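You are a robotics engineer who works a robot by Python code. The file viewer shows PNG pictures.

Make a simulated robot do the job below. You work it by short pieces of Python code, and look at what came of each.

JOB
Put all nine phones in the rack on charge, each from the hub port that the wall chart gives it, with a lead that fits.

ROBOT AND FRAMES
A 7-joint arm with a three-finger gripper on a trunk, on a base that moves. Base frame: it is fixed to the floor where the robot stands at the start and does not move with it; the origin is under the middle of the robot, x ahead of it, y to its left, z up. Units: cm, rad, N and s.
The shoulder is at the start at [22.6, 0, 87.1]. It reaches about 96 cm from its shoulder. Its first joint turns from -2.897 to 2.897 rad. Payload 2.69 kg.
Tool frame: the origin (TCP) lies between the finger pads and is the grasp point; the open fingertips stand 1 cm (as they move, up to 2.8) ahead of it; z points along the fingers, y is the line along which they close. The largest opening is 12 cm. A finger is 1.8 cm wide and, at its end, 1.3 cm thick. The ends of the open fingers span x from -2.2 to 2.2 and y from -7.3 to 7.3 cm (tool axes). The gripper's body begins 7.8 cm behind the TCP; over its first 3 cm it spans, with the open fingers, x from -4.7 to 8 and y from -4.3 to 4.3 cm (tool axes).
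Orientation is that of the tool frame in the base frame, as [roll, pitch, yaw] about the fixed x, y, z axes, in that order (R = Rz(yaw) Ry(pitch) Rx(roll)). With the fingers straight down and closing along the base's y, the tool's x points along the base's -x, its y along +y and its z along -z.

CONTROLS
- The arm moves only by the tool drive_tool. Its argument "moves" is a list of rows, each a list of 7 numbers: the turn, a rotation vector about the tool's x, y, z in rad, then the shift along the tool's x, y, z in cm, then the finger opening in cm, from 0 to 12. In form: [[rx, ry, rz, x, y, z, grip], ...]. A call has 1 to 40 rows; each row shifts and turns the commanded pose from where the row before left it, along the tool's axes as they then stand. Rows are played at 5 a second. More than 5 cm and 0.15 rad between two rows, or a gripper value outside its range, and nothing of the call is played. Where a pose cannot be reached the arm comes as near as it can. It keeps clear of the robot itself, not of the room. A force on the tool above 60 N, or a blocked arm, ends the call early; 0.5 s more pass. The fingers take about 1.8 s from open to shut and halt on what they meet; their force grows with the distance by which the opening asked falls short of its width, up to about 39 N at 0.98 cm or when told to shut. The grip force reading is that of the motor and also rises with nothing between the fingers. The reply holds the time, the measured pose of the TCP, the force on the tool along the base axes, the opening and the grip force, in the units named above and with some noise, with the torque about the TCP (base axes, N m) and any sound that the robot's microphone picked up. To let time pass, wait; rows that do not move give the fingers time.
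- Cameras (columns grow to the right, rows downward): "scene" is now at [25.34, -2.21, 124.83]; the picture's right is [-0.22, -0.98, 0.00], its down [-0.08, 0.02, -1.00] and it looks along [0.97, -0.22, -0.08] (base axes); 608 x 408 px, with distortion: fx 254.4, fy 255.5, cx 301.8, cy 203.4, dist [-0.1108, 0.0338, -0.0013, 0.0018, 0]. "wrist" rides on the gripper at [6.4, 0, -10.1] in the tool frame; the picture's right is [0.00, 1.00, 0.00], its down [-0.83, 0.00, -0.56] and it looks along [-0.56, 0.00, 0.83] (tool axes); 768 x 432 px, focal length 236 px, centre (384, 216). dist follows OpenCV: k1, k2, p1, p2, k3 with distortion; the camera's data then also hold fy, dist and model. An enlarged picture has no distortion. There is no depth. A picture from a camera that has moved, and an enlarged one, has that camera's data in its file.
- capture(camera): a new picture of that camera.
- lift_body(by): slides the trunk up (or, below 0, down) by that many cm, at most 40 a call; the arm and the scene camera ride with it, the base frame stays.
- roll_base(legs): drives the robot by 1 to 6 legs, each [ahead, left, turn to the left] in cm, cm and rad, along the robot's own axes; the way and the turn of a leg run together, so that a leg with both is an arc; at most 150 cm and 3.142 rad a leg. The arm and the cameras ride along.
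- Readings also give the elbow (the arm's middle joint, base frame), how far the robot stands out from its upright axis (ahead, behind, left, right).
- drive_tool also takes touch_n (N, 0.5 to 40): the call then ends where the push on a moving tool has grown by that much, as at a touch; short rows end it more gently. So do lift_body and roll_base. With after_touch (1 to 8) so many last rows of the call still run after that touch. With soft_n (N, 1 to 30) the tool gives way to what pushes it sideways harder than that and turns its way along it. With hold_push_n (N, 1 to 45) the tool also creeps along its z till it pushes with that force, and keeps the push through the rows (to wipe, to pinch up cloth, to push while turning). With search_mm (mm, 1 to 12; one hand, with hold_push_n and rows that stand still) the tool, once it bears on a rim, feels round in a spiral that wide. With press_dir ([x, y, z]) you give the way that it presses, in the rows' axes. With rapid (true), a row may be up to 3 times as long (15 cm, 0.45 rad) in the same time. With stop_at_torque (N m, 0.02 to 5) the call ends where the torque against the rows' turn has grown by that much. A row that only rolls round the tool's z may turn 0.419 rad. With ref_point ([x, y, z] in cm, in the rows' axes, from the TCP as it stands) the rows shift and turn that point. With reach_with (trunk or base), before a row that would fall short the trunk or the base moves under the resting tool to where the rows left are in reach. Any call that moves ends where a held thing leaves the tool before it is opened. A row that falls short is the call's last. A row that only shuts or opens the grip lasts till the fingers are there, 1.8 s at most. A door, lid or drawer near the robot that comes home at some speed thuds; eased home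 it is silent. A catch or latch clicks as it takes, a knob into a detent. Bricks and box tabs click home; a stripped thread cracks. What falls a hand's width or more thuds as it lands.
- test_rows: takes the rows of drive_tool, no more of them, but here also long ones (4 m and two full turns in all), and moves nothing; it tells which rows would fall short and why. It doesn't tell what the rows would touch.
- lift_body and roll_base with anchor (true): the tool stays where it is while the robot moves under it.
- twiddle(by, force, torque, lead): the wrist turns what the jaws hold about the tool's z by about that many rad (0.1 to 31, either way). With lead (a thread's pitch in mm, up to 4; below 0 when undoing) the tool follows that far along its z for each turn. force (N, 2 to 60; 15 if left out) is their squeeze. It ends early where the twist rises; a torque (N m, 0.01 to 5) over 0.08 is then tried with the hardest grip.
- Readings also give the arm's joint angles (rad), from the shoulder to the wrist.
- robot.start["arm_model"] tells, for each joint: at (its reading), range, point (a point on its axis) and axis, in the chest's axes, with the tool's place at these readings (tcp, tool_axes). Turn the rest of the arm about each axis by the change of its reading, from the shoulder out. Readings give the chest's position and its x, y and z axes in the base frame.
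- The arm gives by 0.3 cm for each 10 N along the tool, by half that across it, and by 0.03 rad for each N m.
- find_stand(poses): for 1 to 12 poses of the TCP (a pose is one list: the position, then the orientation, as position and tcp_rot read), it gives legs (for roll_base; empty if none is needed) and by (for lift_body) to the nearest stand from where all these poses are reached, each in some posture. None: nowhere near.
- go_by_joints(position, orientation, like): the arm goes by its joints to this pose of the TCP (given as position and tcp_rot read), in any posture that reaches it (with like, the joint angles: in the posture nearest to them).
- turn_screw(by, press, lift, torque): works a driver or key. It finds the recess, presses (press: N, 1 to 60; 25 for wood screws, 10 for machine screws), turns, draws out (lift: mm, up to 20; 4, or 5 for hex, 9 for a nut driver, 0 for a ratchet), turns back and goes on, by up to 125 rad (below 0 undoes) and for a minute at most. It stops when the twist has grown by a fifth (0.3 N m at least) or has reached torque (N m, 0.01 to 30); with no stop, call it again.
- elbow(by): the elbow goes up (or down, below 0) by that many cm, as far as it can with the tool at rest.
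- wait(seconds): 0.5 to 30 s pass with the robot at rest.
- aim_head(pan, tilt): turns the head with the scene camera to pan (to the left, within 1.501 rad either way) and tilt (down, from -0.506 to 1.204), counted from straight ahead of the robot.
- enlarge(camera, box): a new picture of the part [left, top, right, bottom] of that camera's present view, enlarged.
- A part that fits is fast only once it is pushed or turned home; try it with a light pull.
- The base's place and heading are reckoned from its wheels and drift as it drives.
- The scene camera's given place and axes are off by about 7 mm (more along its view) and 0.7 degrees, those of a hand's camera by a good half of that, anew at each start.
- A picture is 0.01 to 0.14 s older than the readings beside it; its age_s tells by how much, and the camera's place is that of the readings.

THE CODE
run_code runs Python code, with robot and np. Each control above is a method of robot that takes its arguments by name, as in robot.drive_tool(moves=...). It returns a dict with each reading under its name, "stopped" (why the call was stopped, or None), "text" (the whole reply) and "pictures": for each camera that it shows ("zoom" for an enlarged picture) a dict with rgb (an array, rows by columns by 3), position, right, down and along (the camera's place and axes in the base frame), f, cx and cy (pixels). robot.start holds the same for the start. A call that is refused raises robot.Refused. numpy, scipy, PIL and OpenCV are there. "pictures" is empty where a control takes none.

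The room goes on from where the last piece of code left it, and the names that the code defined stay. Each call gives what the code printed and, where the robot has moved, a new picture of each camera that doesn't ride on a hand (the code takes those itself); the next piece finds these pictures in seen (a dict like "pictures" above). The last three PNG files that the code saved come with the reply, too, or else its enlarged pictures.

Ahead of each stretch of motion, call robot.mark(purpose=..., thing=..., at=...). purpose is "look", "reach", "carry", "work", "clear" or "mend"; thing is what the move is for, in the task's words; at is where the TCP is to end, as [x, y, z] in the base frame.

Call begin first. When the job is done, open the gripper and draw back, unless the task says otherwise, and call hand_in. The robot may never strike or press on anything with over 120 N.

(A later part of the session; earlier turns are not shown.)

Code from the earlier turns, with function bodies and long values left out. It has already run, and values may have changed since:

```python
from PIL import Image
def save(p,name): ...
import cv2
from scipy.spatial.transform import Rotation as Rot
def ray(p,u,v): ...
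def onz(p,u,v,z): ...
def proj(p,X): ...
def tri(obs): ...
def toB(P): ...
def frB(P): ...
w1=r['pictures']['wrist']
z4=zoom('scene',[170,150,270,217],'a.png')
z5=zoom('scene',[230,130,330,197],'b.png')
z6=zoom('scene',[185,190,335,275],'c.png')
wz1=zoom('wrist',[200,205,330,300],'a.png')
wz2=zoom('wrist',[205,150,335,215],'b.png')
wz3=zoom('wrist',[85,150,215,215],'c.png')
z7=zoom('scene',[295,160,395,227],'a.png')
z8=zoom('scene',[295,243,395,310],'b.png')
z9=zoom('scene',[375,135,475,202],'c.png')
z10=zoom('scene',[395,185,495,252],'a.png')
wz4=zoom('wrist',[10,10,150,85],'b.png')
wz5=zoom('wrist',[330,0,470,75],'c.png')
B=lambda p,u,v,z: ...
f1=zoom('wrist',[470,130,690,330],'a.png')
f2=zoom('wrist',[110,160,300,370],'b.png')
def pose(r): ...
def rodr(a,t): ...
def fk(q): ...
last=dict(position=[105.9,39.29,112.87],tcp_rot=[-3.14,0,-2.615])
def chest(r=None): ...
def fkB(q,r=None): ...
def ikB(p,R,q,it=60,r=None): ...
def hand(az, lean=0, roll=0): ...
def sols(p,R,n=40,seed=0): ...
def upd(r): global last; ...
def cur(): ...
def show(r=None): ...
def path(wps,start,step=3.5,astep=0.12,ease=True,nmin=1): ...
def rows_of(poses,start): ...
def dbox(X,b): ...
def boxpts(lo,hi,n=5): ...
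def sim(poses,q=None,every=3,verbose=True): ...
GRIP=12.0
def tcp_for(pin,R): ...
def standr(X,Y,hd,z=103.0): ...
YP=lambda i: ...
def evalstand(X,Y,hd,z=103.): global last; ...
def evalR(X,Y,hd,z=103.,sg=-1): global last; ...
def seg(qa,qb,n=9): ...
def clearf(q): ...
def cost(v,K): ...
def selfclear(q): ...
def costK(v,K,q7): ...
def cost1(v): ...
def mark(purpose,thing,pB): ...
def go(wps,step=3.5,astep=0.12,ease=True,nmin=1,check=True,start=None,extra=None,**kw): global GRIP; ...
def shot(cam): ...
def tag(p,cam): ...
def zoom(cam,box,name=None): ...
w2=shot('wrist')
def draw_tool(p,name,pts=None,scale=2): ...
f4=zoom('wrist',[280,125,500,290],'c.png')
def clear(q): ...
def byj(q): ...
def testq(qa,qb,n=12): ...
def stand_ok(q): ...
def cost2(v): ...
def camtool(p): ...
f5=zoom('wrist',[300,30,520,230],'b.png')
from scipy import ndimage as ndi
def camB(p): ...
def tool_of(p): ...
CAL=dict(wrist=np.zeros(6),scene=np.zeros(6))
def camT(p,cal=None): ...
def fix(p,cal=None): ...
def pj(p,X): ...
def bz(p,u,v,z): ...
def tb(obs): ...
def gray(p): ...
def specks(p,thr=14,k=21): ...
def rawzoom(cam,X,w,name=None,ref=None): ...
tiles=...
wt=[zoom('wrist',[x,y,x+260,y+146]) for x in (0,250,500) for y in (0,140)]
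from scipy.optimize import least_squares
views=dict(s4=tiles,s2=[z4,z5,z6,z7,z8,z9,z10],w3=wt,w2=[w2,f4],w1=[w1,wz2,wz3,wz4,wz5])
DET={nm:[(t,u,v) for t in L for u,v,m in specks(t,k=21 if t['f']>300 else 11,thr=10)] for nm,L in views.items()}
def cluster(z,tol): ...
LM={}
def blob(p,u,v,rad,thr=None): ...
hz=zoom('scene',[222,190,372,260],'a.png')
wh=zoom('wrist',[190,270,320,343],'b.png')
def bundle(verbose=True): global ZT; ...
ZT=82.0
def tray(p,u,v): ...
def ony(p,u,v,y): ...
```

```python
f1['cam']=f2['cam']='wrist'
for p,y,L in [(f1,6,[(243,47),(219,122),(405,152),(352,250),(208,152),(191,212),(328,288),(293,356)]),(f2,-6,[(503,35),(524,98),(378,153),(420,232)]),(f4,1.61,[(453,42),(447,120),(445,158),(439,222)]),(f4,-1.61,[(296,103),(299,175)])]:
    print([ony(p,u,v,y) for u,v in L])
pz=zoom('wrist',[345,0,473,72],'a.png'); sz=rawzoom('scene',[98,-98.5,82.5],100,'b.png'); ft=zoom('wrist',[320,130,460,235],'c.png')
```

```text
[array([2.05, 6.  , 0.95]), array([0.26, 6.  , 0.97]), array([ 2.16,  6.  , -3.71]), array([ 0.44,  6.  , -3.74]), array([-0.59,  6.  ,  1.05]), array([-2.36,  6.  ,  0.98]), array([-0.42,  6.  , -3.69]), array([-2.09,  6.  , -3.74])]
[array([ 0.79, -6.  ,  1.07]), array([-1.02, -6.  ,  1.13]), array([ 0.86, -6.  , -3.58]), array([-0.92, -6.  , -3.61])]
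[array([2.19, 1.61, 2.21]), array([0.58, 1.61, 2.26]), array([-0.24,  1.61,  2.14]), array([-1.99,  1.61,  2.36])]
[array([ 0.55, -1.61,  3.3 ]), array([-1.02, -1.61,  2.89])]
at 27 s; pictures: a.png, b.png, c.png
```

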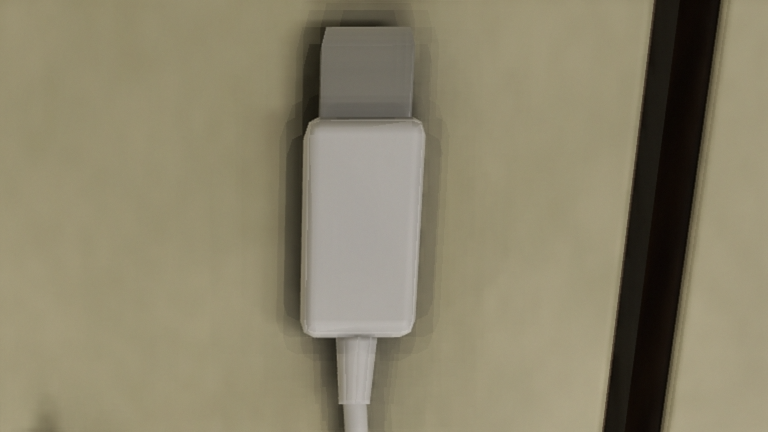

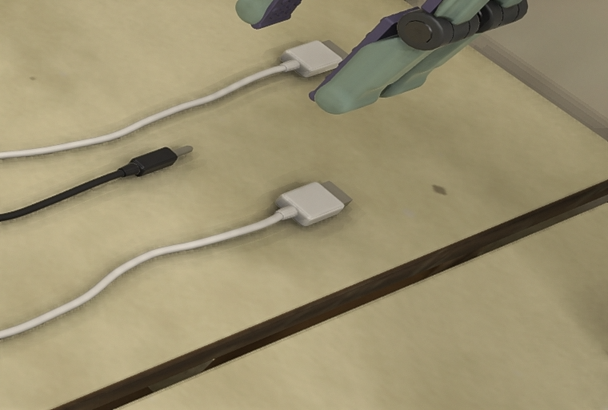

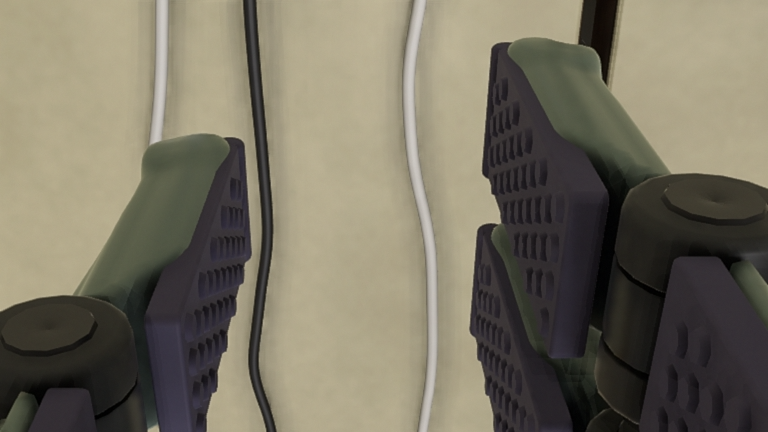

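```python
TOOLPTS=[(f1,243,47,(2.15,6.03,1.0)),(f1,219,122,(0.42,6.03,1.0)),(f1,208,152,(-0.45,6.03,1.0)),(f1,191,212,(-2.18,6.03,1.0)),(f2,503,35,(0.85,-6.03,1.0)),(f2,524,98,(-0.88,-6.03,1.0)),
 (ft,491,46,(2.15,1.65,2.74)),(ft,483,173,(0.42,1.65,2.74)),(ft,478,229,(-0.45,1.65,2.74)),(ft,470,331,(-2.18,1.65,2.74)),(ft,245,141,(0.85,-1.65,2.74)),(ft,251,257,(-0.88,-1.65,2.74))]
def bundle(verbose=True):
    global ZT
    names=list(LM); X0=[LM[n]['X'] if 'X' in LM[n] else (tb(LM[n]['obs'])[0] if not LM[n]['plane'] else bz(*LM[n]['obs'][0],ZT)) for n in names]
    def res(x):
        cal=dict(wrist=x[:6],scene=x[6:12]); out=[]; cache={}
        def fx(p):
            if id(p) not in cache: cache[id(p)]=fix(p,cal[p['cam']])
            return cache[id(p)]
        for i,n in enumerate(names):
            X=x[13+3*i:16+3*i]
            for p,u,v in LM[n]['obs']:
                q=fx(p); d=np.linalg.norm(X-q['position']); sig=np.hypot(0.5,p['f']*np.hypot(0.015/d,0.0004))
                out+=list((proj(q,X)-[u,v])/sig)
            if LM[n]['plane']: out.append((X[2]-x[12])/0.02)
        for p,u,v,T in TOOLPTS:
            P0,R0=tool_of(p); out+=list((proj(fx(p),P0+R0@np.array(T))-[u,v])/(p['f']*0.05/12))
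        out+=list(x[:3]/0.5)+list(x[3:6]/0.006)+list(x[6:9]/0.6)+list(x[9:12]/0.012)
        return np.array(out)
    s=least_squares(res,np.r_[CAL['wrist'],CAL['scene'],ZT,np.ravel(X0)],loss='soft_l1',x_scale='jac'); x=s.x
    CAL['wrist']=x[:6].copy(); CAL['scene']=x[6:12].copy(); ZT=x[12]
    sd=np.sqrt(np.diag(np.linalg.inv(s.jac.T@s.jac)))
    print('wrist',x[:3],np.degrees(x[3:6]),'sd',sd[:3],np.degrees(sd[3:6])); print('scene',x[6:9],np.degrees(x[9:12]),'sd',sd[6:9],np.degrees(sd[9:12])); print('ZT',ZT,sd[12],'rms',np.sqrt(np.mean(s.fun**2)))
    for i,n in enumerate(names):
        LM[n]['X']=x[13+3*i:16+3*i].copy()
        if verbose: print(n,LM[n]['X'],[np.round(np.linalg.norm(pj(p,LM[n]['X'])-[u,v])/p['f']*np.linalg.norm(LM[n]['X']-camT(p)[0]),2).item() for p,u,v in LM[n]['obs']])
bundle(False); print([LM['p%d'%i]['X'] for i in (1,2,5,9)],LM['red']['X'])
print([ony(p,u,v,T[1]) for p,u,v,T in TOOLPTS])
for u,v,h in [(306,120,.75),(425,120,.75),(302,336,.7),(412,336,.7),(326,27,.55),(412,27,.55),(320,119,.62),(411,119,.62),(354,404,.45),(337,338,.45),(377,338,.45)]: print((u,v),bz(pz,u,v,ZT+h))
print(tb([(pz,354,404),(sz,278,217)]),tb([(pz,364,225),(sz,311,199)]))
# updated scene
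print('hub corners',[tb(o)[0] for o in ([(wh,53,184),(hz,530,117)],[(wh,287,185),(hz,567,167)],[(wz2,648,298),(hz,26,241)],[(wz2,614,122),(hz,43,308)])])
print('screws',tb([(wz2,695,174),(hz,20,311)]), bz(wh,210,52,ZT+0.45))
```

```text
wrist [-0.07  0.29  0.7 ] [-0.09  0.1   0.15] sd [0.03 0.03 0.04] [0.07 0.05 0.04]
scene [ 0.21 -0.    0.25] [-0.01  0.33 -0.25] sd [0.14 0.11 0.07] [0.08 0.1  0.04]
ZT 81.95207649648435 0.062168069432668095 rms 0.46480287455432245
[array([124.13, -35.62,  85.42]), array([124.14, -39.42,  85.41]), array([124.2 , -50.81,  85.4 ]), array([124.25, -65.98,  85.41])] [133.69 -35.61  97.75]
[array([2.16, 6.03, 0.99]), array([0.36, 6.03, 1.01]), array([-0.5 ,  6.03,  1.08]), array([-2.28,  6.03,  1.  ]), array([ 0.91, -6.03,  1.  ]), array([-0.91, -6.03,  1.06]), array([2.13, 1.65, 2.79]), array([0.44, 1.65, 2.65]), array([-0.45,  1.65,  2.73]), array([-2.21,  1.65,  2.78]), array([ 0.68, -1.65,  3.24]), array([-1.02, -1.65,  2.97])]
(306, 120) [  98.59 -100.25   82.7 ]
(425, 120) [  97.03 -100.25   82.7 ]
(302, 336) [ 98.57 -97.92  82.65]
(412, 336) [ 97.03 -97.92  82.65]
(326, 27) [  98.35 -101.19   82.5 ]
(412, 27) [  97.25 -101.19   82.5 ]
(320, 119) [  98.4  -100.28   82.57]
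(411, 119) [  97.2  -100.28   82.57]
(354, 404) [ 97.79 -97.11  82.4 ]
(337, 338) [ 98.07 -97.9   82.4 ]
(377, 338) [ 97.5 -97.9  82.4]
(array([ 97.75, -97.11,  82.26]), [0.024, 0.024]) (array([ 97.81, -99.15,  82.61]), [0.044, 0.044])
hub corners [array([126.19, -68.58,  85.15]), array([120.65, -68.47,  85.18]), array([126.11, -32.92,  85.22]), array([120.59, -33.09,  84.99])]
screws (array([123.29, -31.65,  82.22]), [0.016, 0.016]) [123.37 -70.14  82.4 ]
at 27 s; pictures: none, as the robot has not moved
```

```python
_cur=[None,None]
def cur():
    if _cur[0] is not last:
        p=robot.capture(camera='wrist')['pictures']['wrist']; _cur[1]=tool_of(p); _cur[0]=last
    return _cur[1][0].copy(),_cur[1][1].copy()
def tag(p,cam):
    p=dict(p); p['cam']=cam; p['tcp']=cur(); return p
# refreshed obstacle boxes
OBS=dict(shelf=([119.8,-34.8,113],[141,30,116.5]),wall=([140.0,-130,0],[150,60,250]),wallR=([0,-130,0],[150,-116.8,250]),
  bench=([93.8,-117,76],[141,11,82]),tbl2=([0,-117,76],[93.8,-66,82]),drawers=([55,-117,81],[88,-100,95]),phones=([130.1,-66.7,81],[137.4,-35,97.8]),rack=([129,-68.8,81],[138,-32.8,89.8]),hub=([120.5,-68.6,81],[126.3,-32.9,85.45]))
for i in range(8): OBS['poster%d'%i]=([121.3+i*1.9,-33.5,116+i*5],[141,30,121+i*5])
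print(cur()[0],toB(last['position']))
mark('reach','big plug of the white lead for port 1',[97.8,-98.05,84.8])
r=go([([98.1,-97.2,89],hand(-90),3.2),([97.8,-98.05,85.3],hand(-90),3.0)])
print(toB(r['position']))
g1=zoom('wrist',[320,125,460,225],'a.png'); g2=rawzoom('scene',[98,-98.5,83],100,'b.png')
for u in ([98.58,-100.25,82.68],[97.03,-100.25,82.68],[98.58,-97.92,82.68],[97.03,-97.92,82.68]): print(pj(g1,u))
```

```text
[ 99.46 -92.01  96.82] [ 99.51 -92.07  96.79]
rows 6 sim [ 1.72  1.77 -1.79  0.9  -1.28  1.53  0.71] (5.4, 'body', 'drawers', 5) | every row is in reach
t 28.4 pB [ 97.6  -97.98  85.17] x [ 0. -1. -0.] z [-0.01  0.   -1.  ] F [ 0.09 -0.05 -0.4 ] T [-0.02 -0.01 -0.01] open 3.02 gf 0.0 stop None
   q [ 1.71  1.77 -1.79  0.89 -1.28  1.53  0.71] elbow [ 76.87 -68.57 109.13] chestz 103.08
[ 97.78 -97.98  85.21]
[278.15  65.11]
[408.36  64.7 ]
[285.92 243.48]
[403.47 242.94]
at 28 s; pictures: scene, a.png, b.png
```

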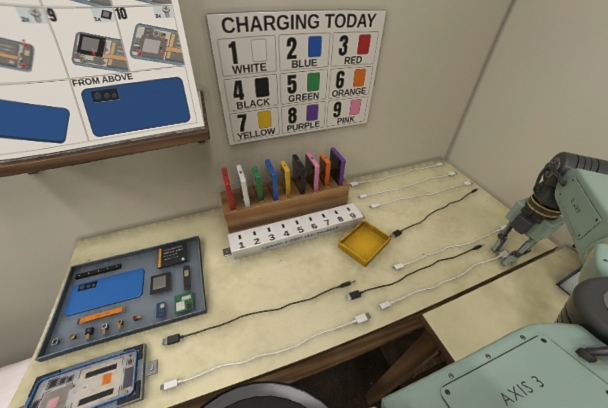

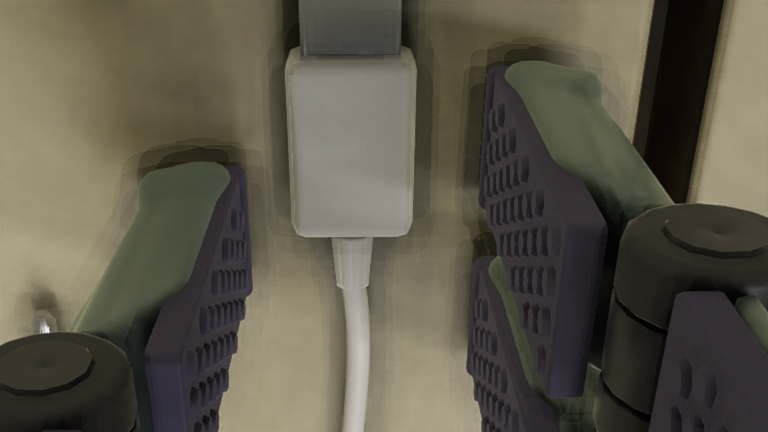

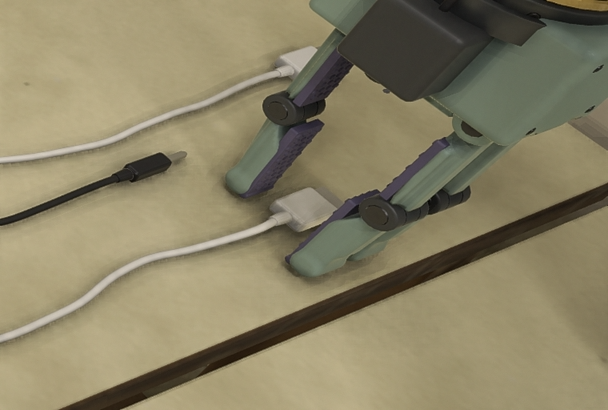

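```python
def rel(rows,**kw):
    global GRIP
    r=upd(robot.drive_tool(moves=[[float(x) for x in w] for w in rows],**kw)); GRIP=rows[-1][6]; show(r); return r
def plug_flat(p,pix,h):
    X=np.array([bz(p,u,v,ZT+h) for u,v in pix]); P0,R0=tool_of(p); return (X-P0)@R0
print(plug_flat(g1,[(288,55),(416,55),(292,237),(412,237)],0.68))
r=rel([[0,0,0,0.02,-0.02,0.12,3.0]]+[[0,0,0,0,0,0.1,3.0]]*7,touch_n=2.0); print(r['text'])
```

```text
[[ 2.39 -0.88  2.53]
 [ 2.38  0.65  2.54]
 [ 0.02 -0.92  2.53]
 [ 0.01  0.67  2.55]]
t 29.9 pB [ 97.68 -98.07  84.89] x [ 0. -1. -0.] z [-0.01  0.   -1.  ] F [-0.27 -0.07 -0.6 ] T [ 0.02  0.03 -0.04] open 3.02 gf 0.1 stop stopped in row 5: the force on the tool changed by as much as was asked; the commanded pose now lies on the row's line, as far along as the tool got
   q [ 1.71  1.76 -1.79  0.89 -1.28  1.53  0.71] elbow [ 77.04 -68.68 109.48] chestz 103.07
time: 29.9
position: [134.11, -34.43, 84.78]
tcp_rot: [3.137, 0.004, -1.039]
wrist_force: [-0.2, -0.2, -0.6]
torque: [0.0, 0.04, -0.04]
opening: 3.02
grip_force: 0.1
joint angles: [1.714, 1.763, -1.794, 0.892, -1.283, 1.527, 0.714]
elbow: [101.29, -19.81, 109.48]
joints allow a turn about the tool's z of: [2.269, -3.665]
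trunk travel left (down, up): [-60.8, 0.5]
robot x, y, heading: [65.29, 0.77, 0.528]
stands out: [47.3, 30.6, 30.6, 73.6]
chest position: [76.09, 6.77, 103.07]
chest axes: [[0.8654, 0.5011, 0.0], [-0.5011, 0.8654, 0.0], [0.0, 0.0, 1.0]]
head pan, tilt: [-0.332, 0.738]
stopped in row 5: the force on the tool changed by as much as was asked; the commanded pose now lies on the row's line, as far along as the tool got
at 30 s; pictures: scene
```

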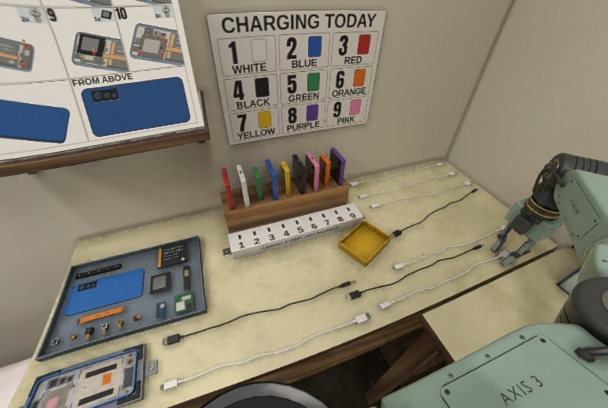

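```python
r=rel([[0,0,0,0.1,-0.03,-0.08,2.2],[0,0,0,0,0,0,1.3],[0,0,0,0,0,0,1.3]])
g1=zoom('wrist',[320,115,460,215],'a.png'); g2=rawzoom('scene',[98,-98.5,83],100,'b.png')
```

```text
t 30.8 pB [ 97.67 -98.21  84.98] x [ 0. -1. -0.] z [-0.01  0.   -1.  ] F [-0.92 -0.38 -0.8 ] T [-0.01 -0.01  0.03] open 1.59 gf 8.6 stop None
   q [ 1.71  1.76 -1.79  0.89 -1.28  1.53  0.71] elbow [ 76.96 -68.63 109.34] chestz 103.08
at 31 s; pictures: scene, a.png, b.png
```

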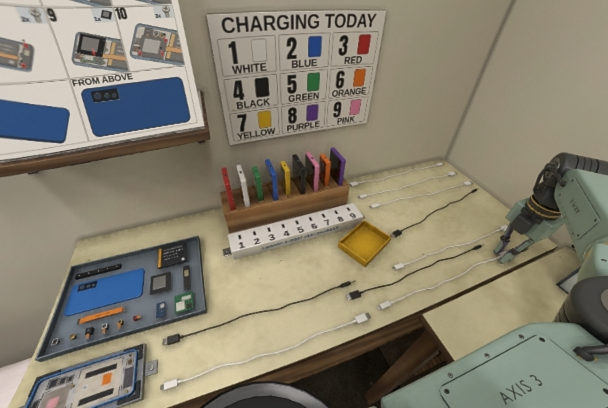

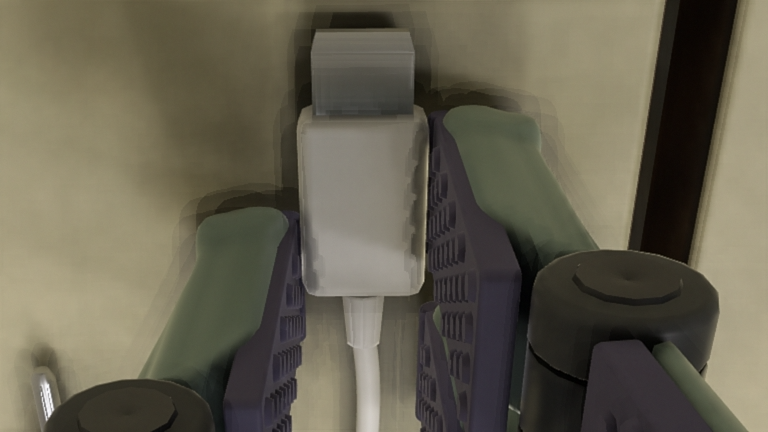

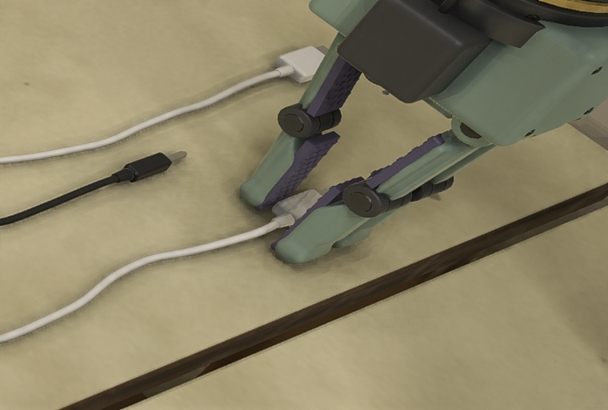

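```python
def inhand(p,pix,z):
    out=[]
    for u,v in pix:
        o,d=tray(p,u,v); out.append(o+d*(z-o[2])/d[2])
    return np.array(out)
print(inhand(g1,[(300,118),(427,118),(305,294),(423,294)],2.2),inhand(g1,[(314,58),(412,58)],2.33),inhand(g1,[(316,30),(410,30)],2.7))
HUBL=-33.0; HUBZ=85.41
PINCH=np.array([0.65,0,2.48])
R30=hand(-90,30)
def pinch_for(contact,beta,az,L=2.42,o=0.18):
    b=np.radians(beta); a=np.radians(az); h=np.array([np.cos(a),np.sin(a),0])
    return np.array(contact)-h*(L*np.cos(b)+o*np.sin(b))+np.array([0,0,L*np.sin(b)-o*np.cos(b)])
ct=np.array([124.0,HUBL,HUBZ-0.72])
pre=pinch_for(ct,30,-90)+[0,0.6,0]-R30@PINCH; print(pre)
mark('carry','big plug of the white lead, to the hub',pre)
r=go([([98.5,-96,91],hand(-90)),([101,-78,99],hand(-90,8)),([107,-52,99],hand(-90,20)),([117,-33.5,93],R30),(pre+[-1,0.5,2.0],R30),(pre,R30)])
g1=zoom('wrist',[300,60,490,215],'a.png'); g2=rawzoom('scene',[124,-32,86],100,'b.png')
```

```text
[[ 2.25 -0.72  2.2 ]
 [ 2.25  0.76  2.2 ]
 [-0.02 -0.73  2.2 ]
 [-0.02  0.79  2.2 ]] [[ 2.89 -0.55  2.33]
 [ 2.89  0.57  2.33]] [[ 3.12 -0.53  2.7 ]
 [ 3.12  0.56  2.7 ]]
[124.   -30.89  88.22]
rows 27 sim [ 1.16  2.05 -1.76  1.94 -0.67  0.96  2.  ] (1.7, 'body', 'phones', 26) | every row is in reach
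t 36.8 pB [124.36 -31.04  88.  ] x [ 0.   -0.87 -0.49] z [ 0.01  0.49 -0.87] F [-0.91  0.42  0.  ] T [ 0.01 -0.02  0.02] open 1.59 gf 8.8 stop None
   q [ 1.18  1.81 -1.59  1.93 -0.94  1.13  2.2 ] elbow [ 94.81 -64.25 111.43] chestz 103.03
at 37 s; pictures: scene, a.png, b.png
```

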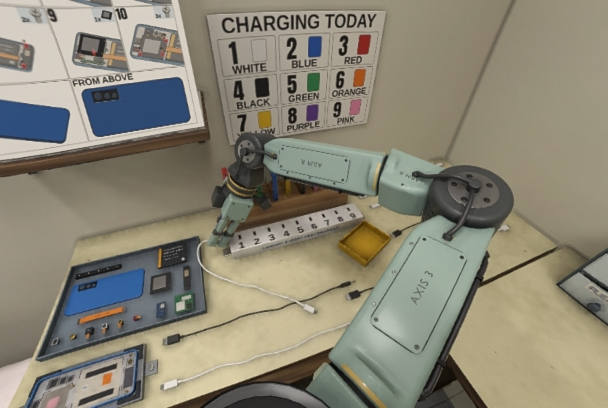

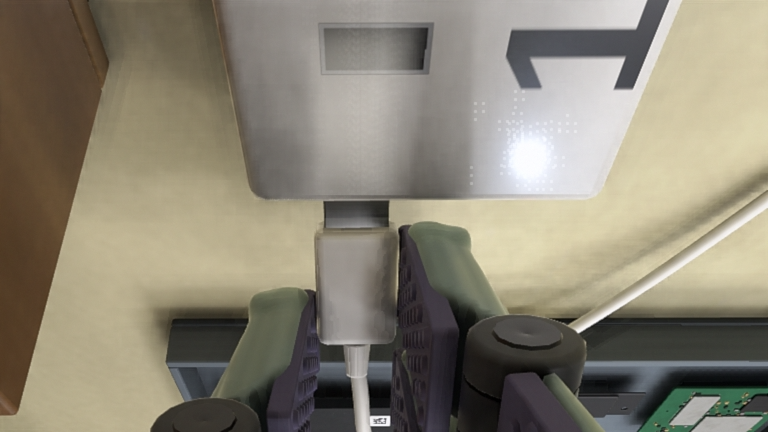

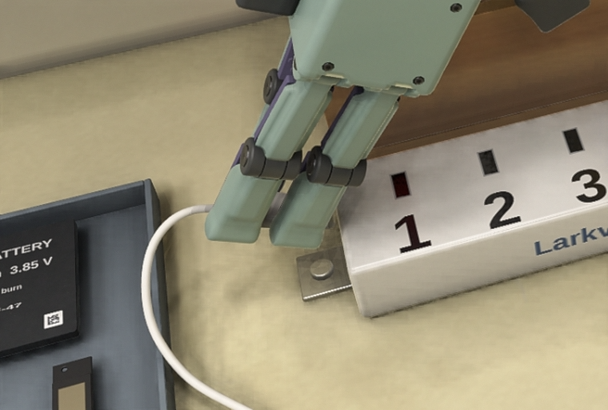

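```python
print('port',bz(g1,376,48,HUBZ),[bz(g1,u,v,HUBZ) for u,v in [(323,27),(429,27),(326,70),(425,70),(318,22),(434,22),(321,75),(430,75)]],LM['p1']['X'])
print('edge',[bz(g1,u,v,HUBZ-0.1) for u,v in [(270,198),(580,198),(244,150),(614,150)]])
print('scene p1',bz(g2,401,185,HUBZ))
P0,R0=cur(); print('pinch',P0+R0@PINCH,'tip',P0+R0@np.array([3.1,0,2.5]), toB(last['position']))
print(inhand(g1,[(316,235),(398,235),(319,344),(396,344)],2.2))
s5=shot('scene'); print('C end',bz(s5,308,309,82.4))
```

```text
port [124.12 -35.57  85.41] [array([124.79, -35.84,  85.41]), array([123.47, -35.84,  85.41]), array([124.77, -35.27,  85.41]), array([123.46, -35.27,  85.41]), array([124.85, -35.9 ,  85.41]), array([123.41, -35.9 ,  85.41]), array([124.84, -35.2 ,  85.41]), array([123.39, -35.2 ,  85.41])] [124.13 -35.62  85.42]
edge [array([125.79, -32.97,  85.31]), array([120.69, -32.97,  85.31]), array([126.07, -33.91,  85.31]), array([120.47, -33.92,  85.31])]
scene p1 [124.05 -35.68  85.41]
pinch [124.38 -30.38  85.52] tip [124.38 -32.5   84.3 ] [124.34 -31.04  87.95]
[[ 2.15 -0.72  2.2 ]
 [ 2.15  0.77  2.2 ]
 [-0.04 -0.73  2.2 ]
 [-0.04  0.81  2.2 ]]
C end [102.4  -45.79  82.4 ]
at 37 s; pictures: none, as the robot has not moved
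```

```python
RC=[R30.copy()]   # believed commanded orientation
def moveto(pts,grip=None,**kw):
    """pure shifts through bench-frame TCP points, one row each"""
    p0,Rm=cur(); rows=[]
    for p in pts:
        rows.append([0,0,0,*(RC[0].T@(np.array(p)-p0)),GRIP if grip is None else grip]); p0=np.array(p)
    return rel(rows,**kw)
HUBL=-32.95
ct=np.array([124.15,HUBL,HUBZ-0.72])
arc=[pinch_for(ct,b,-90)-R30@PINCH for b in (30,37,44,51,58)]
mark('work','tip the big plug downward against the hub',pinch_for(ct,90,-90)-R30@PINCH)
r=moveto(arc,touch_n=18)
g1=zoom('wrist',[300,60,490,215],'a.png'); g2=rawzoom('scene',[124,-32,86],100,'b.png')
```

```text
t 38.2 pB [124.04 -31.92  89.32] x [ 0.   -0.87 -0.5 ] z [ 0.01  0.5  -0.87] F [0.21 2.9  0.4 ] T [ 0.14 -0.01  0.  ] open 1.65 gf 9.0 stop None
   q [ 1.21  1.81 -1.57  1.93 -0.92  1.16  2.18] elbow [ 94.34 -64.38 111.54] chestz 103.04
at 39 s; pictures: scene, a.png, b.png
```

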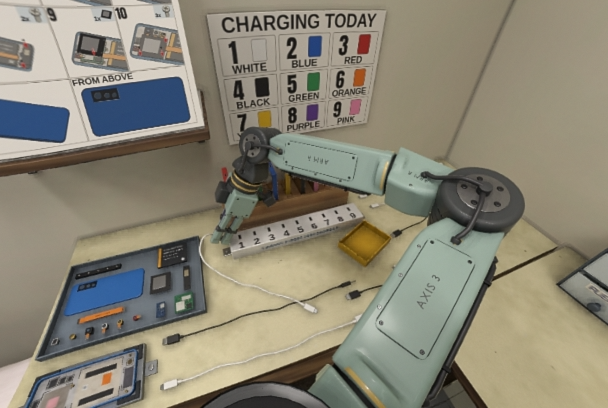

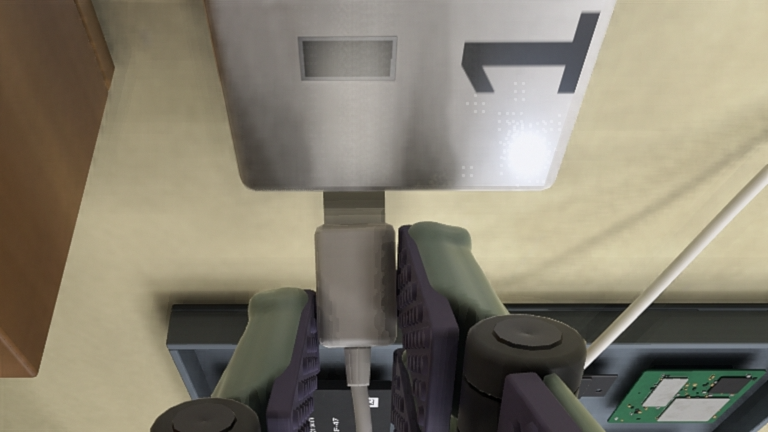

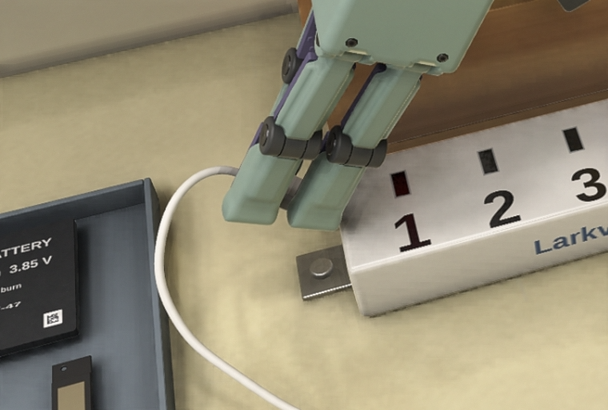

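```python
base=pinch_for(ct,58,-90); rows=[]
for b in (66,74,82,88):
    p=pinch_for(ct,b,-90); rows.append([0,0,0,*(R30.T@(p-base)),GRIP]); base=p
r=rel(rows,touch_n=15)
g1=zoom('wrist',[330,120,458,192],'a.png'); g2=rawzoom('scene',[124,-32,86],100,'b.png'); g3=zoom('wrist',[300,60,490,215],'c.png')
```

```text
t 41.2 pB [124.09 -33.11  89.74] x [-0.   -0.87 -0.5 ] z [ 0.01  0.5  -0.87] F [-0.07  3.41  0.4 ] T [ 0.1   0.03 -0.01] open 1.64 gf 8.8 stop None
   q [ 1.22  1.82 -1.56  1.92 -0.91  1.18  2.15] elbow [ 93.54 -64.71 111.73] chestz 103.04
at 42 s; pictures: scene, a.png, b.png, c.png
```

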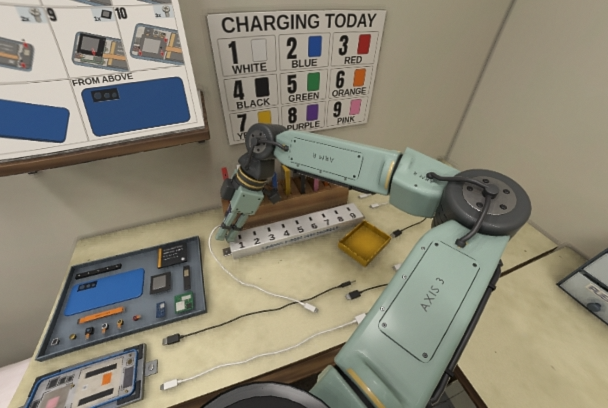

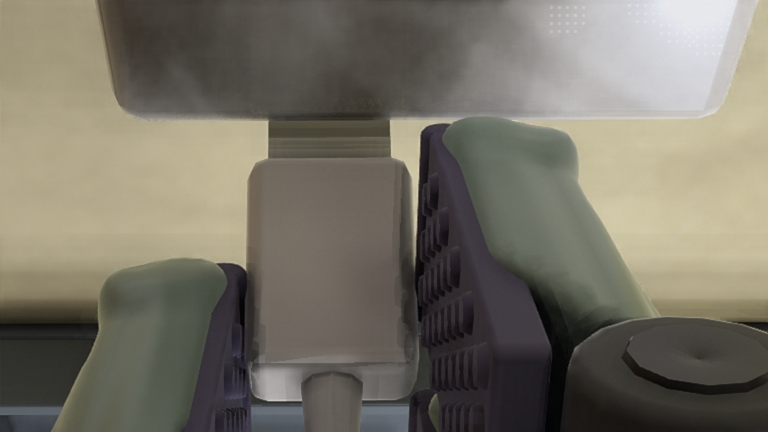

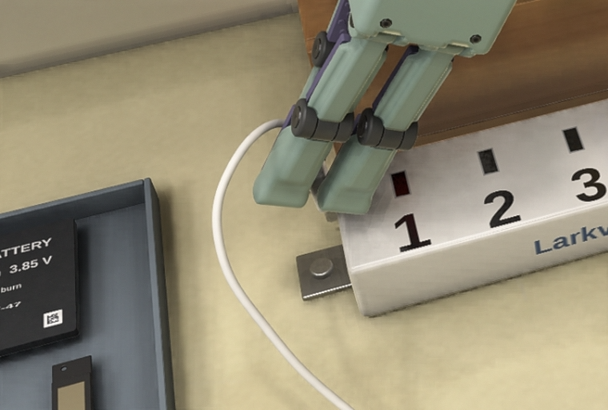

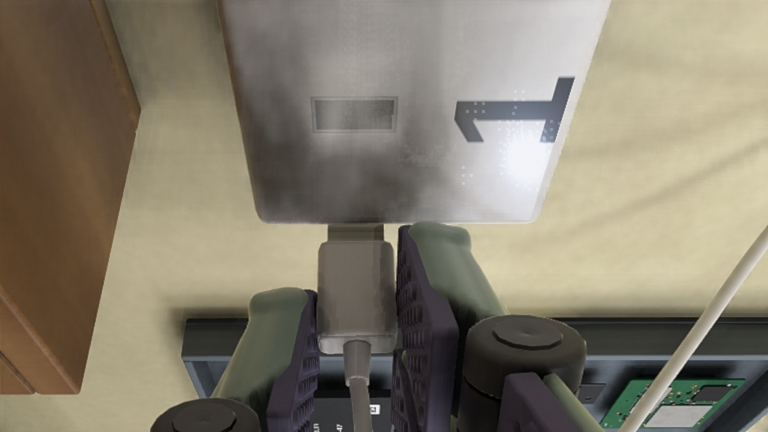

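```python
def shiftB(ds,grip=None,**kw):
    return rel([[0,0,0,*(RC[0].T@np.array(d,float)),GRIP if grip is None else grip] for d in ds],**kw)
mark('carry','big plug of the white lead, to port 1',cur()[0]+[0,-2.87,1.2])
r=rel([[0,0,0,*(R30.T@np.array(d)),g] for d,g in (([0,0.12,0.6],1.3),([0,-0.5,0.75],1.3),([0,-1.5,0.0],0.95),([0,-0.97,-0.1],0.95))])
g1=zoom('wrist',[328,100,456,172],'a.png'); g2=rawzoom('scene',[124,-35,86],100,'b.png'); g3=zoom('wrist',[328,140,456,212],'c.png')
```

```text
t 43.2 pB [124.02 -36.03  91.15] x [ 0.   -0.87 -0.5 ] z [ 0.01  0.5  -0.87] F [ 0.65  0.31 -0.5 ] T [-0.    0.01  0.01] open 1.64 gf 23.0 stop None
   q [ 1.27  1.82 -1.53  1.89 -0.88  1.24  2.09] elbow [ 91.97 -65.28 112.09] chestz 103.04
at 43 s; pictures: scene, a.png, b.png, c.png
```

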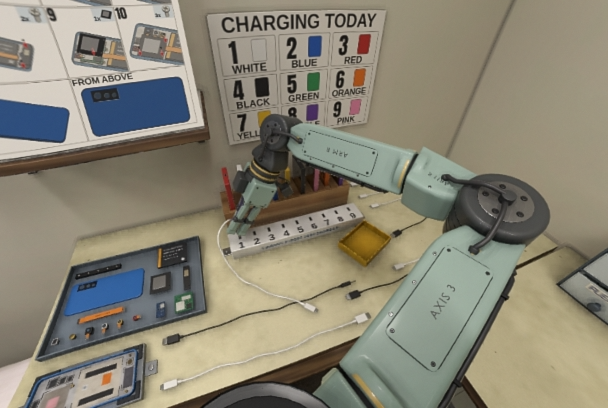

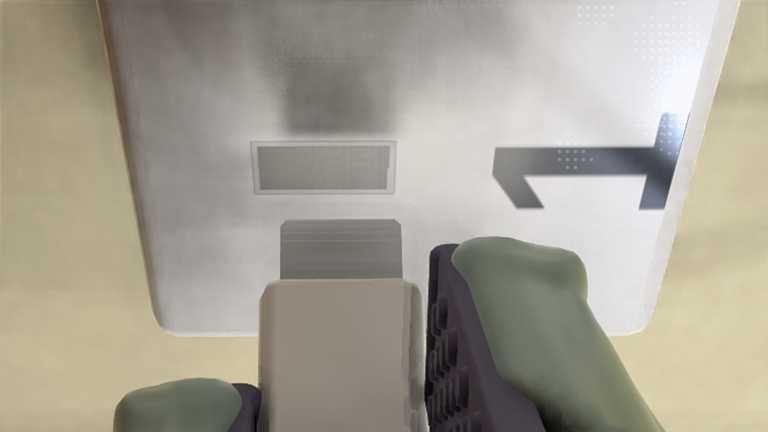

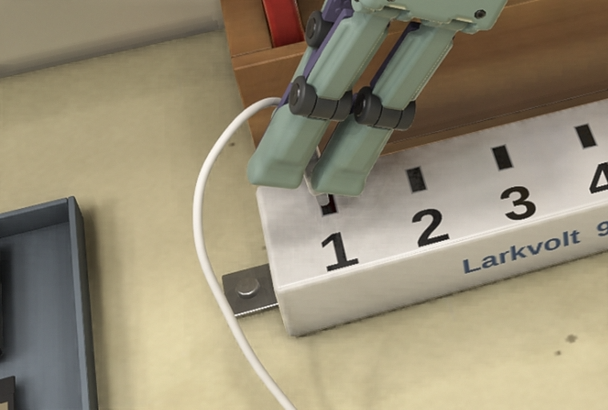

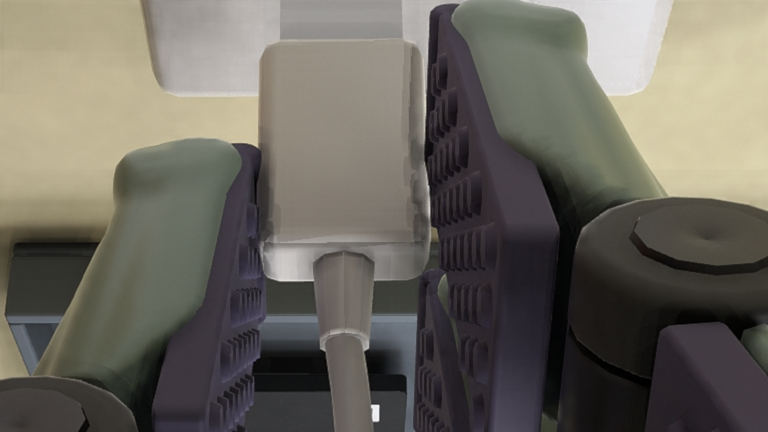

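```python
DIM=dict(A=dict(L=2.3,W=1.6,T=0.75,r=0.12,tl=0.9,tw=1.2,tt=0.45,cl=0.12,cw=0.06,ct=0.06,rl=0.8,r0=0.29,r1=0.22))
_sph=np.array([[x,y,z] for x in (0,.5,1) for y in (0,.5,1) for z in (0,.5,1) if max(x,y,z)==1]); _sph=_sph/np.linalg.norm(_sph,axis=1)[:,None]
_sg=np.array([[a,b,c] for a in (-1,1) for b in (-1,1) for c in (-1,1)])
_cir=np.stack([np.cos(np.linspace(0,2*np.pi,16,endpoint=False)),np.sin(np.linspace(0,2*np.pi,16,endpoint=False))],1)
def parts(D):
    h=np.array([D['L'],D['W'],D['T']])/2-D['r']
    body=((h+D['r']*_sph)[None]*_sg[:,None]).reshape(-1,3)-[D['L']/2,0,0]
    ring=lambda a,r:np.c_[np.full(16,a),r*_cir]
    if D.get('round'):
        tip=np.vstack([ring(-0.05,D['tw']/2),ring(D['tl']-D['cl'],D['tw']/2),ring(D['tl']-D['cl']*0.35,D['tw']/2-D['cw']*0.45),ring(D['tl'],D['tw']/2-D['cw'])])
    else:
        tip=np.array([[a,s*(D['tw']/2-cw),t*(D['tt']/2-ct)] for a,cw,ct in ((-0.05,0,0),(D['tl']-D['cl'],0,0),(D['tl'],D['cw'],D['ct'])) for s in (-1,1) for t in (-1,1)])
    rel_=np.vstack([ring(-D['L']+0.02,D['r0']),ring(-D['L']-D['rl'],D['r1'])])
    return dict(body=body,tip=tip,rel=rel_)
def hull(U):
    i=cv2.convexHull(U.astype(np.float32),returnPoints=False)[:,0]; H=U[i]; E=np.roll(H,-1,0)-H; l=np.linalg.norm(E,axis=1); N=np.c_[E[:,1],-E[:,0]]/np.maximum(l,1e-9)[:,None]
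    if (N*(H-H.mean(0))).sum()<0: N=-N
    k=l>1e-6; return H[k],E[k],N[k],l[k]
def sd(Hh,X): return ((X[:,None]-Hh[0][None])*Hh[2][None]).sum(2).max(1)
def hulls(q,O,Rp,D): return {k:hull(proj(q,O+V@Rp.T)) for k,V in parts(D).items()}
def Rplug(al,yaw=0,roll=0):
    # plug axes (a,w,t) in the tool frame
    return Rot.from_euler('y',-al).as_matrix()@Rot.from_euler('z',yaw).as_matrix()@Rot.from_euler('x',roll).as_matrix()
def gradimg(p):
    if 'lg' not in p:
        g=np.log(cv2.GaussianBlur(p['rgb'].astype(np.float32),(0,0),0.9)+12); p['lg']=g
    return p['lg']
def samples(p,Hs,win,sp=5):
    g=gradimg(p); out=[]
    for k,Hh in Hs.items():
        H,E,N,l=Hh; cum=np.r_[0,np.cumsum(l)]; s=np.arange(sp/2,cum[-1],sp); i=np.searchsorted(cum,s)-1; X=H[i]+E[i]*((s-cum[i])/l[i])[:,None]; n=N[i]
        ok=(X[:,0]>win+2)&(X[:,0]<g.shape[1]-win-3)&(X[:,1]>win+2)&(X[:,1]<g.shape[0]-win-3)
        if k!='body': ok&=sd(Hs['body'],X)>4
        else: ok&=sd(Hs['rel'],X)>4
        if k=='rel':
            d=Hs['rel'][0].mean(0)-Hs['body'][0].mean(0); d/=np.linalg.norm(d); ok&=np.abs(n@d)<0.4
        X,n=X[ok],n[ok]
        if not len(X): continue
        t=np.arange(-win-1,win+1.01,0.5); tg=np.c_[-n[:,1],n[:,0]]; prof=0
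        for o in (-1.5,0,1.5):
            Q=X[:,None]+n[:,None]*t[None,:,None]+o*tg[:,None]; prof=prof+cv2.remap(g,Q[...,0].astype(np.float32),Q[...,1].astype(np.float32),cv2.INTER_LINEAR)/3
        d=np.linalg.norm(prof[:,2:]-prof[:,:-2],axis=2); tc=t[1:-1]; w=d*np.exp(-0.5*(tc/(win*0.9))**2); j=np.clip(w.argmax(1),1,len(tc)-2); r_=np.arange(len(j))
        a,b,c2=d[r_,j-1],d[r_,j],d[r_,j+1]; off=np.clip(0.5*(a-c2)/np.minimum(a-2*b+c2,-1e-6),-1,1)*0.5
        good=b>0.025; out.append((k,(X+n*(tc[j]+off)[:,None])[good],np.minimum(b[good]/0.08,1)))
    return out
def overlay(p,Hs,name=None,pts=None,scale=2,crop=None):
    im=cv2.resize(p['rgb'],None,fx=scale,fy=scale,interpolation=cv2.INTER_CUBIC)
    for k,Hh in Hs.items():
        cv2.polylines(im,[np.round(((Hh[0]+0.5)*scale-0.5)*16).astype(np.int32)],True,dict(body=(255,0,0),tip=(0,160,255),rel=(0,200,0)).get(k,(255,0,255)),1,cv2.LINE_AA,4)
    for X in (pts or []):
        for u in X: cv2.circle(im,tuple(np.round((u+0.5)*scale-0.5).astype(int)),1,(255,255,0),-1)
    if crop: im=im[crop[1]*scale:crop[3]*scale,crop[0]*scale:crop[2]*scale]
    if name: Image.fromarray(im).save(name)
    return im
def toolcam(p):
    q=fix(p); P0,R0=tool_of(p); q['position']=R0.T@(q['position']-P0)
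    for k in ('right','down','along'): q[k]=R0.T@q[k]
    return q
def fit_hand(p,D,x0,wins=(14,8,5,3,2.5),prior=None,man=None):
    q=toolcam(p); x=np.array(x0,float); sig=np.array([0.5,0.08,0.5,0.2,0.05,0.08]) if prior is None else np.array(prior); xp=x.copy()
    for win in wins:
        S=samples(p,hulls(q,x[:3],Rplug(*x[3:]),D),win) if win else []
        def res(x):
            Hs=hulls(q,x[:3],Rplug(*x[3:]),D); o=[sd(Hs[k],X)*w for k,X,w in S]+[(x-xp)/sig]
            if man: o+=[3*sd(Hs[k],np.array([u],float)) for k,*u in man]
            return np.concatenate(o)
        s=least_squares(res,x,loss='soft_l1' if win!=wins[-1] else 'cauchy',f_scale=0.7,x_scale=[.01,.01,.01,.01,.01,.01]); x=s.x
    return x,hulls(q,x[:3],Rplug(*x[3:]),D),S,np.median(np.abs(s.fun)),np.sqrt(np.diag(np.linalg.inv(s.jac.T@s.jac)))
g4=zoom('wrist',[321,131,449,203])
al=np.radians(60); x0=[0.65+1.5*np.cos(al),0,2.48+1.5*np.sin(al),al,0,0]
man=[('tip',383,33),('tip',323,70),('tip',443.5,70),('body',383,93),('body',330,334),('body',450,334)]
x,Hs,S,e,sg=fit_hand(g4,DIM['A'],x0,wins=(0,6,4,3,2.5),man=man); print(x[:3],np.degrees(x[3:]),e,sg[:3],np.degrees(sg[3:]))
overlay(g4,Hs,'a.png',[s[1] for s in S],crop=(200,0,580,432))
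```

```text
[1.23 0.01 4.03] [56.73 -0.37  0.67] 0.5503738094498549 [0.01 0.   0.02] [0.25 0.07 0.42]
at 43 s; pictures: a.png
```

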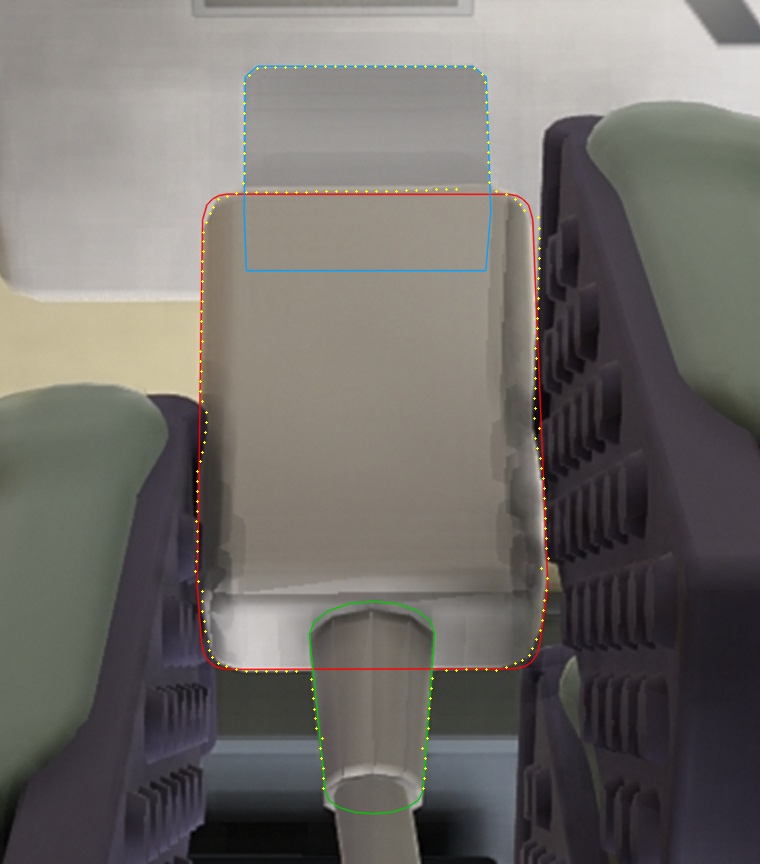

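```python
DIM['C']=dict(L=2.2,W=1.2,T=0.65,r=0.12,tl=0.68,tw=0.83,tt=0.25,cl=0.1,cw=0.06,ct=0.05,rl=0.8,r0=0.28,r1=0.21)
DIM['B']=dict(L=2.2,W=0.85,T=0.85,r=0.12,tl=1.0,tw=0.35,tt=0.35,cl=0.17,cw=0.12,ct=0.1,rl=0.8,r0=0.29,r1=0.22,round=True)
def flatpose(x,D):
    a=np.array([np.cos(x[2]),np.sin(x[2]),0]); return np.array([x[0],x[1],ZT+D['T']/2]),np.stack([a,np.cross([0,0,1],a),[0,0,1]],1)
def fit_flat(p,D,x0,wins=(10,6,4,3)):
    q=fix(p); x=np.array(x0,float)
    for win in wins:
        S=samples(p,hulls(q,*flatpose(x,D),D),win,sp=3)
        def res(x):
            Hs=hulls(q,*flatpose(x,D),D); return np.concatenate([sd(Hs[k],X)*w for k,X,w in S])
        s=least_squares(res,x,loss='cauchy',f_scale=1.0 if win<5 else 2.5,x_scale=0.01); x=s.x
    return x,hulls(q,*flatpose(x,D),D),S,np.median(np.abs(s.fun))
def init_flat(p,D,rear,tipend):
    a=bz(p,*rear,ZT+D['T']/2); b=bz(p,*tipend,ZT+D['T']/2); d=(b-a)/np.linalg.norm(b-a); m=(a+b)/2+d*(D['L']+D['rl']-D['tl'])/2
    return [m[0],m[1],np.arctan2(d[1],d[0])]
def fit_dims(kind,items,keys,hands=()):
    D=dict(DIM[kind]); xs=[fit_flat(p,D,init_flat(p,D,a,b))[0] for p,a,b in items]; hs=[h[1] for h in hands]
    Q=[fix(it[0]) for it in items]; QH=[toolcam(h[0]) for h in hands]
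    for win in (5,4,3):
        SS=[samples(it[0],hulls(q,*flatpose(x,D),D),win,sp=3) for it,q,x in zip(items,Q,xs)]
        SH=[samples(h[0],hulls(q,x[:3],Rplug(*x[3:]),D),win,sp=5) for h,q,x in zip(hands,QH,hs)]
        def un(v):
            D2=dict(D); D2.update(zip(keys,v)); n=len(keys); return D2,v[n:n+3*len(xs)].reshape(-1,3),v[n+3*len(xs):].reshape(-1,6)
        def res(v):
            D2,X2,H2=un(v); o=[(v[:len(keys)]-[DIM[kind][k] for k in keys])/0.05]
            for q,x,S in zip(Q,X2,SS): Hs=hulls(q,*flatpose(x,D2),D2); o+=[sd(Hs[k],X)*w for k,X,w in S]
            for q,x,S in zip(QH,H2,SH): Hs=hulls(q,x[:3],Rplug(*x[3:]),D2); o+=[sd(Hs[k],X)*w for k,X,w in S]
            return np.concatenate(o)
        s=least_squares(res,np.r_[[D[k] for k in keys],np.ravel(xs),np.ravel(hs)],loss='cauchy',f_scale=0.7,x_scale=0.01,max_nfev=25); D,xs,hs=un(s.x)
    ims=[]
    for it,q,x in zip(items,Q,xs):
        Hs=hulls(q,*flatpose(x,D),D); U=np.vstack([h[0] for h in Hs.values()]); m=(U.min(0)+U.max(0))/2; r_=int((U.max(0)-U.min(0)).max()/2+12); sc=max(1,int(200/r_))
        im=overlay(it[0],Hs,scale=sc); im=cv2.getRectSubPix(im,(2*r_*sc,2*r_*sc),(float(m[0]*sc),float(m[1]*sc))); ims.append(cv2.resize(im,(380,380)))
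    print(kind,{k:round(float(D[k]),3) for k in keys},np.median(np.abs(s.fun)),[np.r_[h[:3],np.degrees(h[3:])] for h in hs])
    return D,np.hstack(ims)
keys=['L','W','T','r','tl','tw','tt','cl','rl']
DA,im=fit_dims('A',[(pz,(354,404),(369,27)),(wz5,(291,298),(449,295)),(wz4,(478,125),(655,128)),(z8,(236,229),(145,278))],keys[:-1],[(g4,x)]); Image.fromarray(im).save('a.png')
DC,im=fit_dims('C',[(wz4,(28,269),(192,275)),(wz3,(114,387),(232,386)),(z8,(412,266),(328,312)),(z8,(462,38),(388,73))],keys[:-1]); Image.fromarray(im).save('b.png')
DB,im=fit_dims('B',[(wz4,(752,273),(571,274)),(z8,(87,219),(186,171)),(f5,(269,210),(262,93))],['L','W','T','r','tl','tw']); Image.fromarray(im).save('c.png')
```

```text
A {'L': 2.371, 'W': 1.596, 'T': 0.803, 'r': 0.222, 'tl': 0.931, 'tw': 1.202, 'tt': 0.252, 'cl': 0.149} 0.3830757540410067 [array([ 1.29,  0.01,  3.97, 56.74, -0.29, -0.23])]
C {'L': 2.489, 'W': 1.164, 'T': 0.704, 'r': 0.264, 'tl': 0.634, 'tw': 0.75, 'tt': 0.1, 'cl': 0.112} 0.2980981354209694 []
B {'L': 2.196, 'W': 0.745, 'T': 0.755, 'r': 0.18, 'tl': 1.415, 'tw': 0.339} 0.14309501414651232 []
at 43 s; pictures: a.png, b.png, c.png
```

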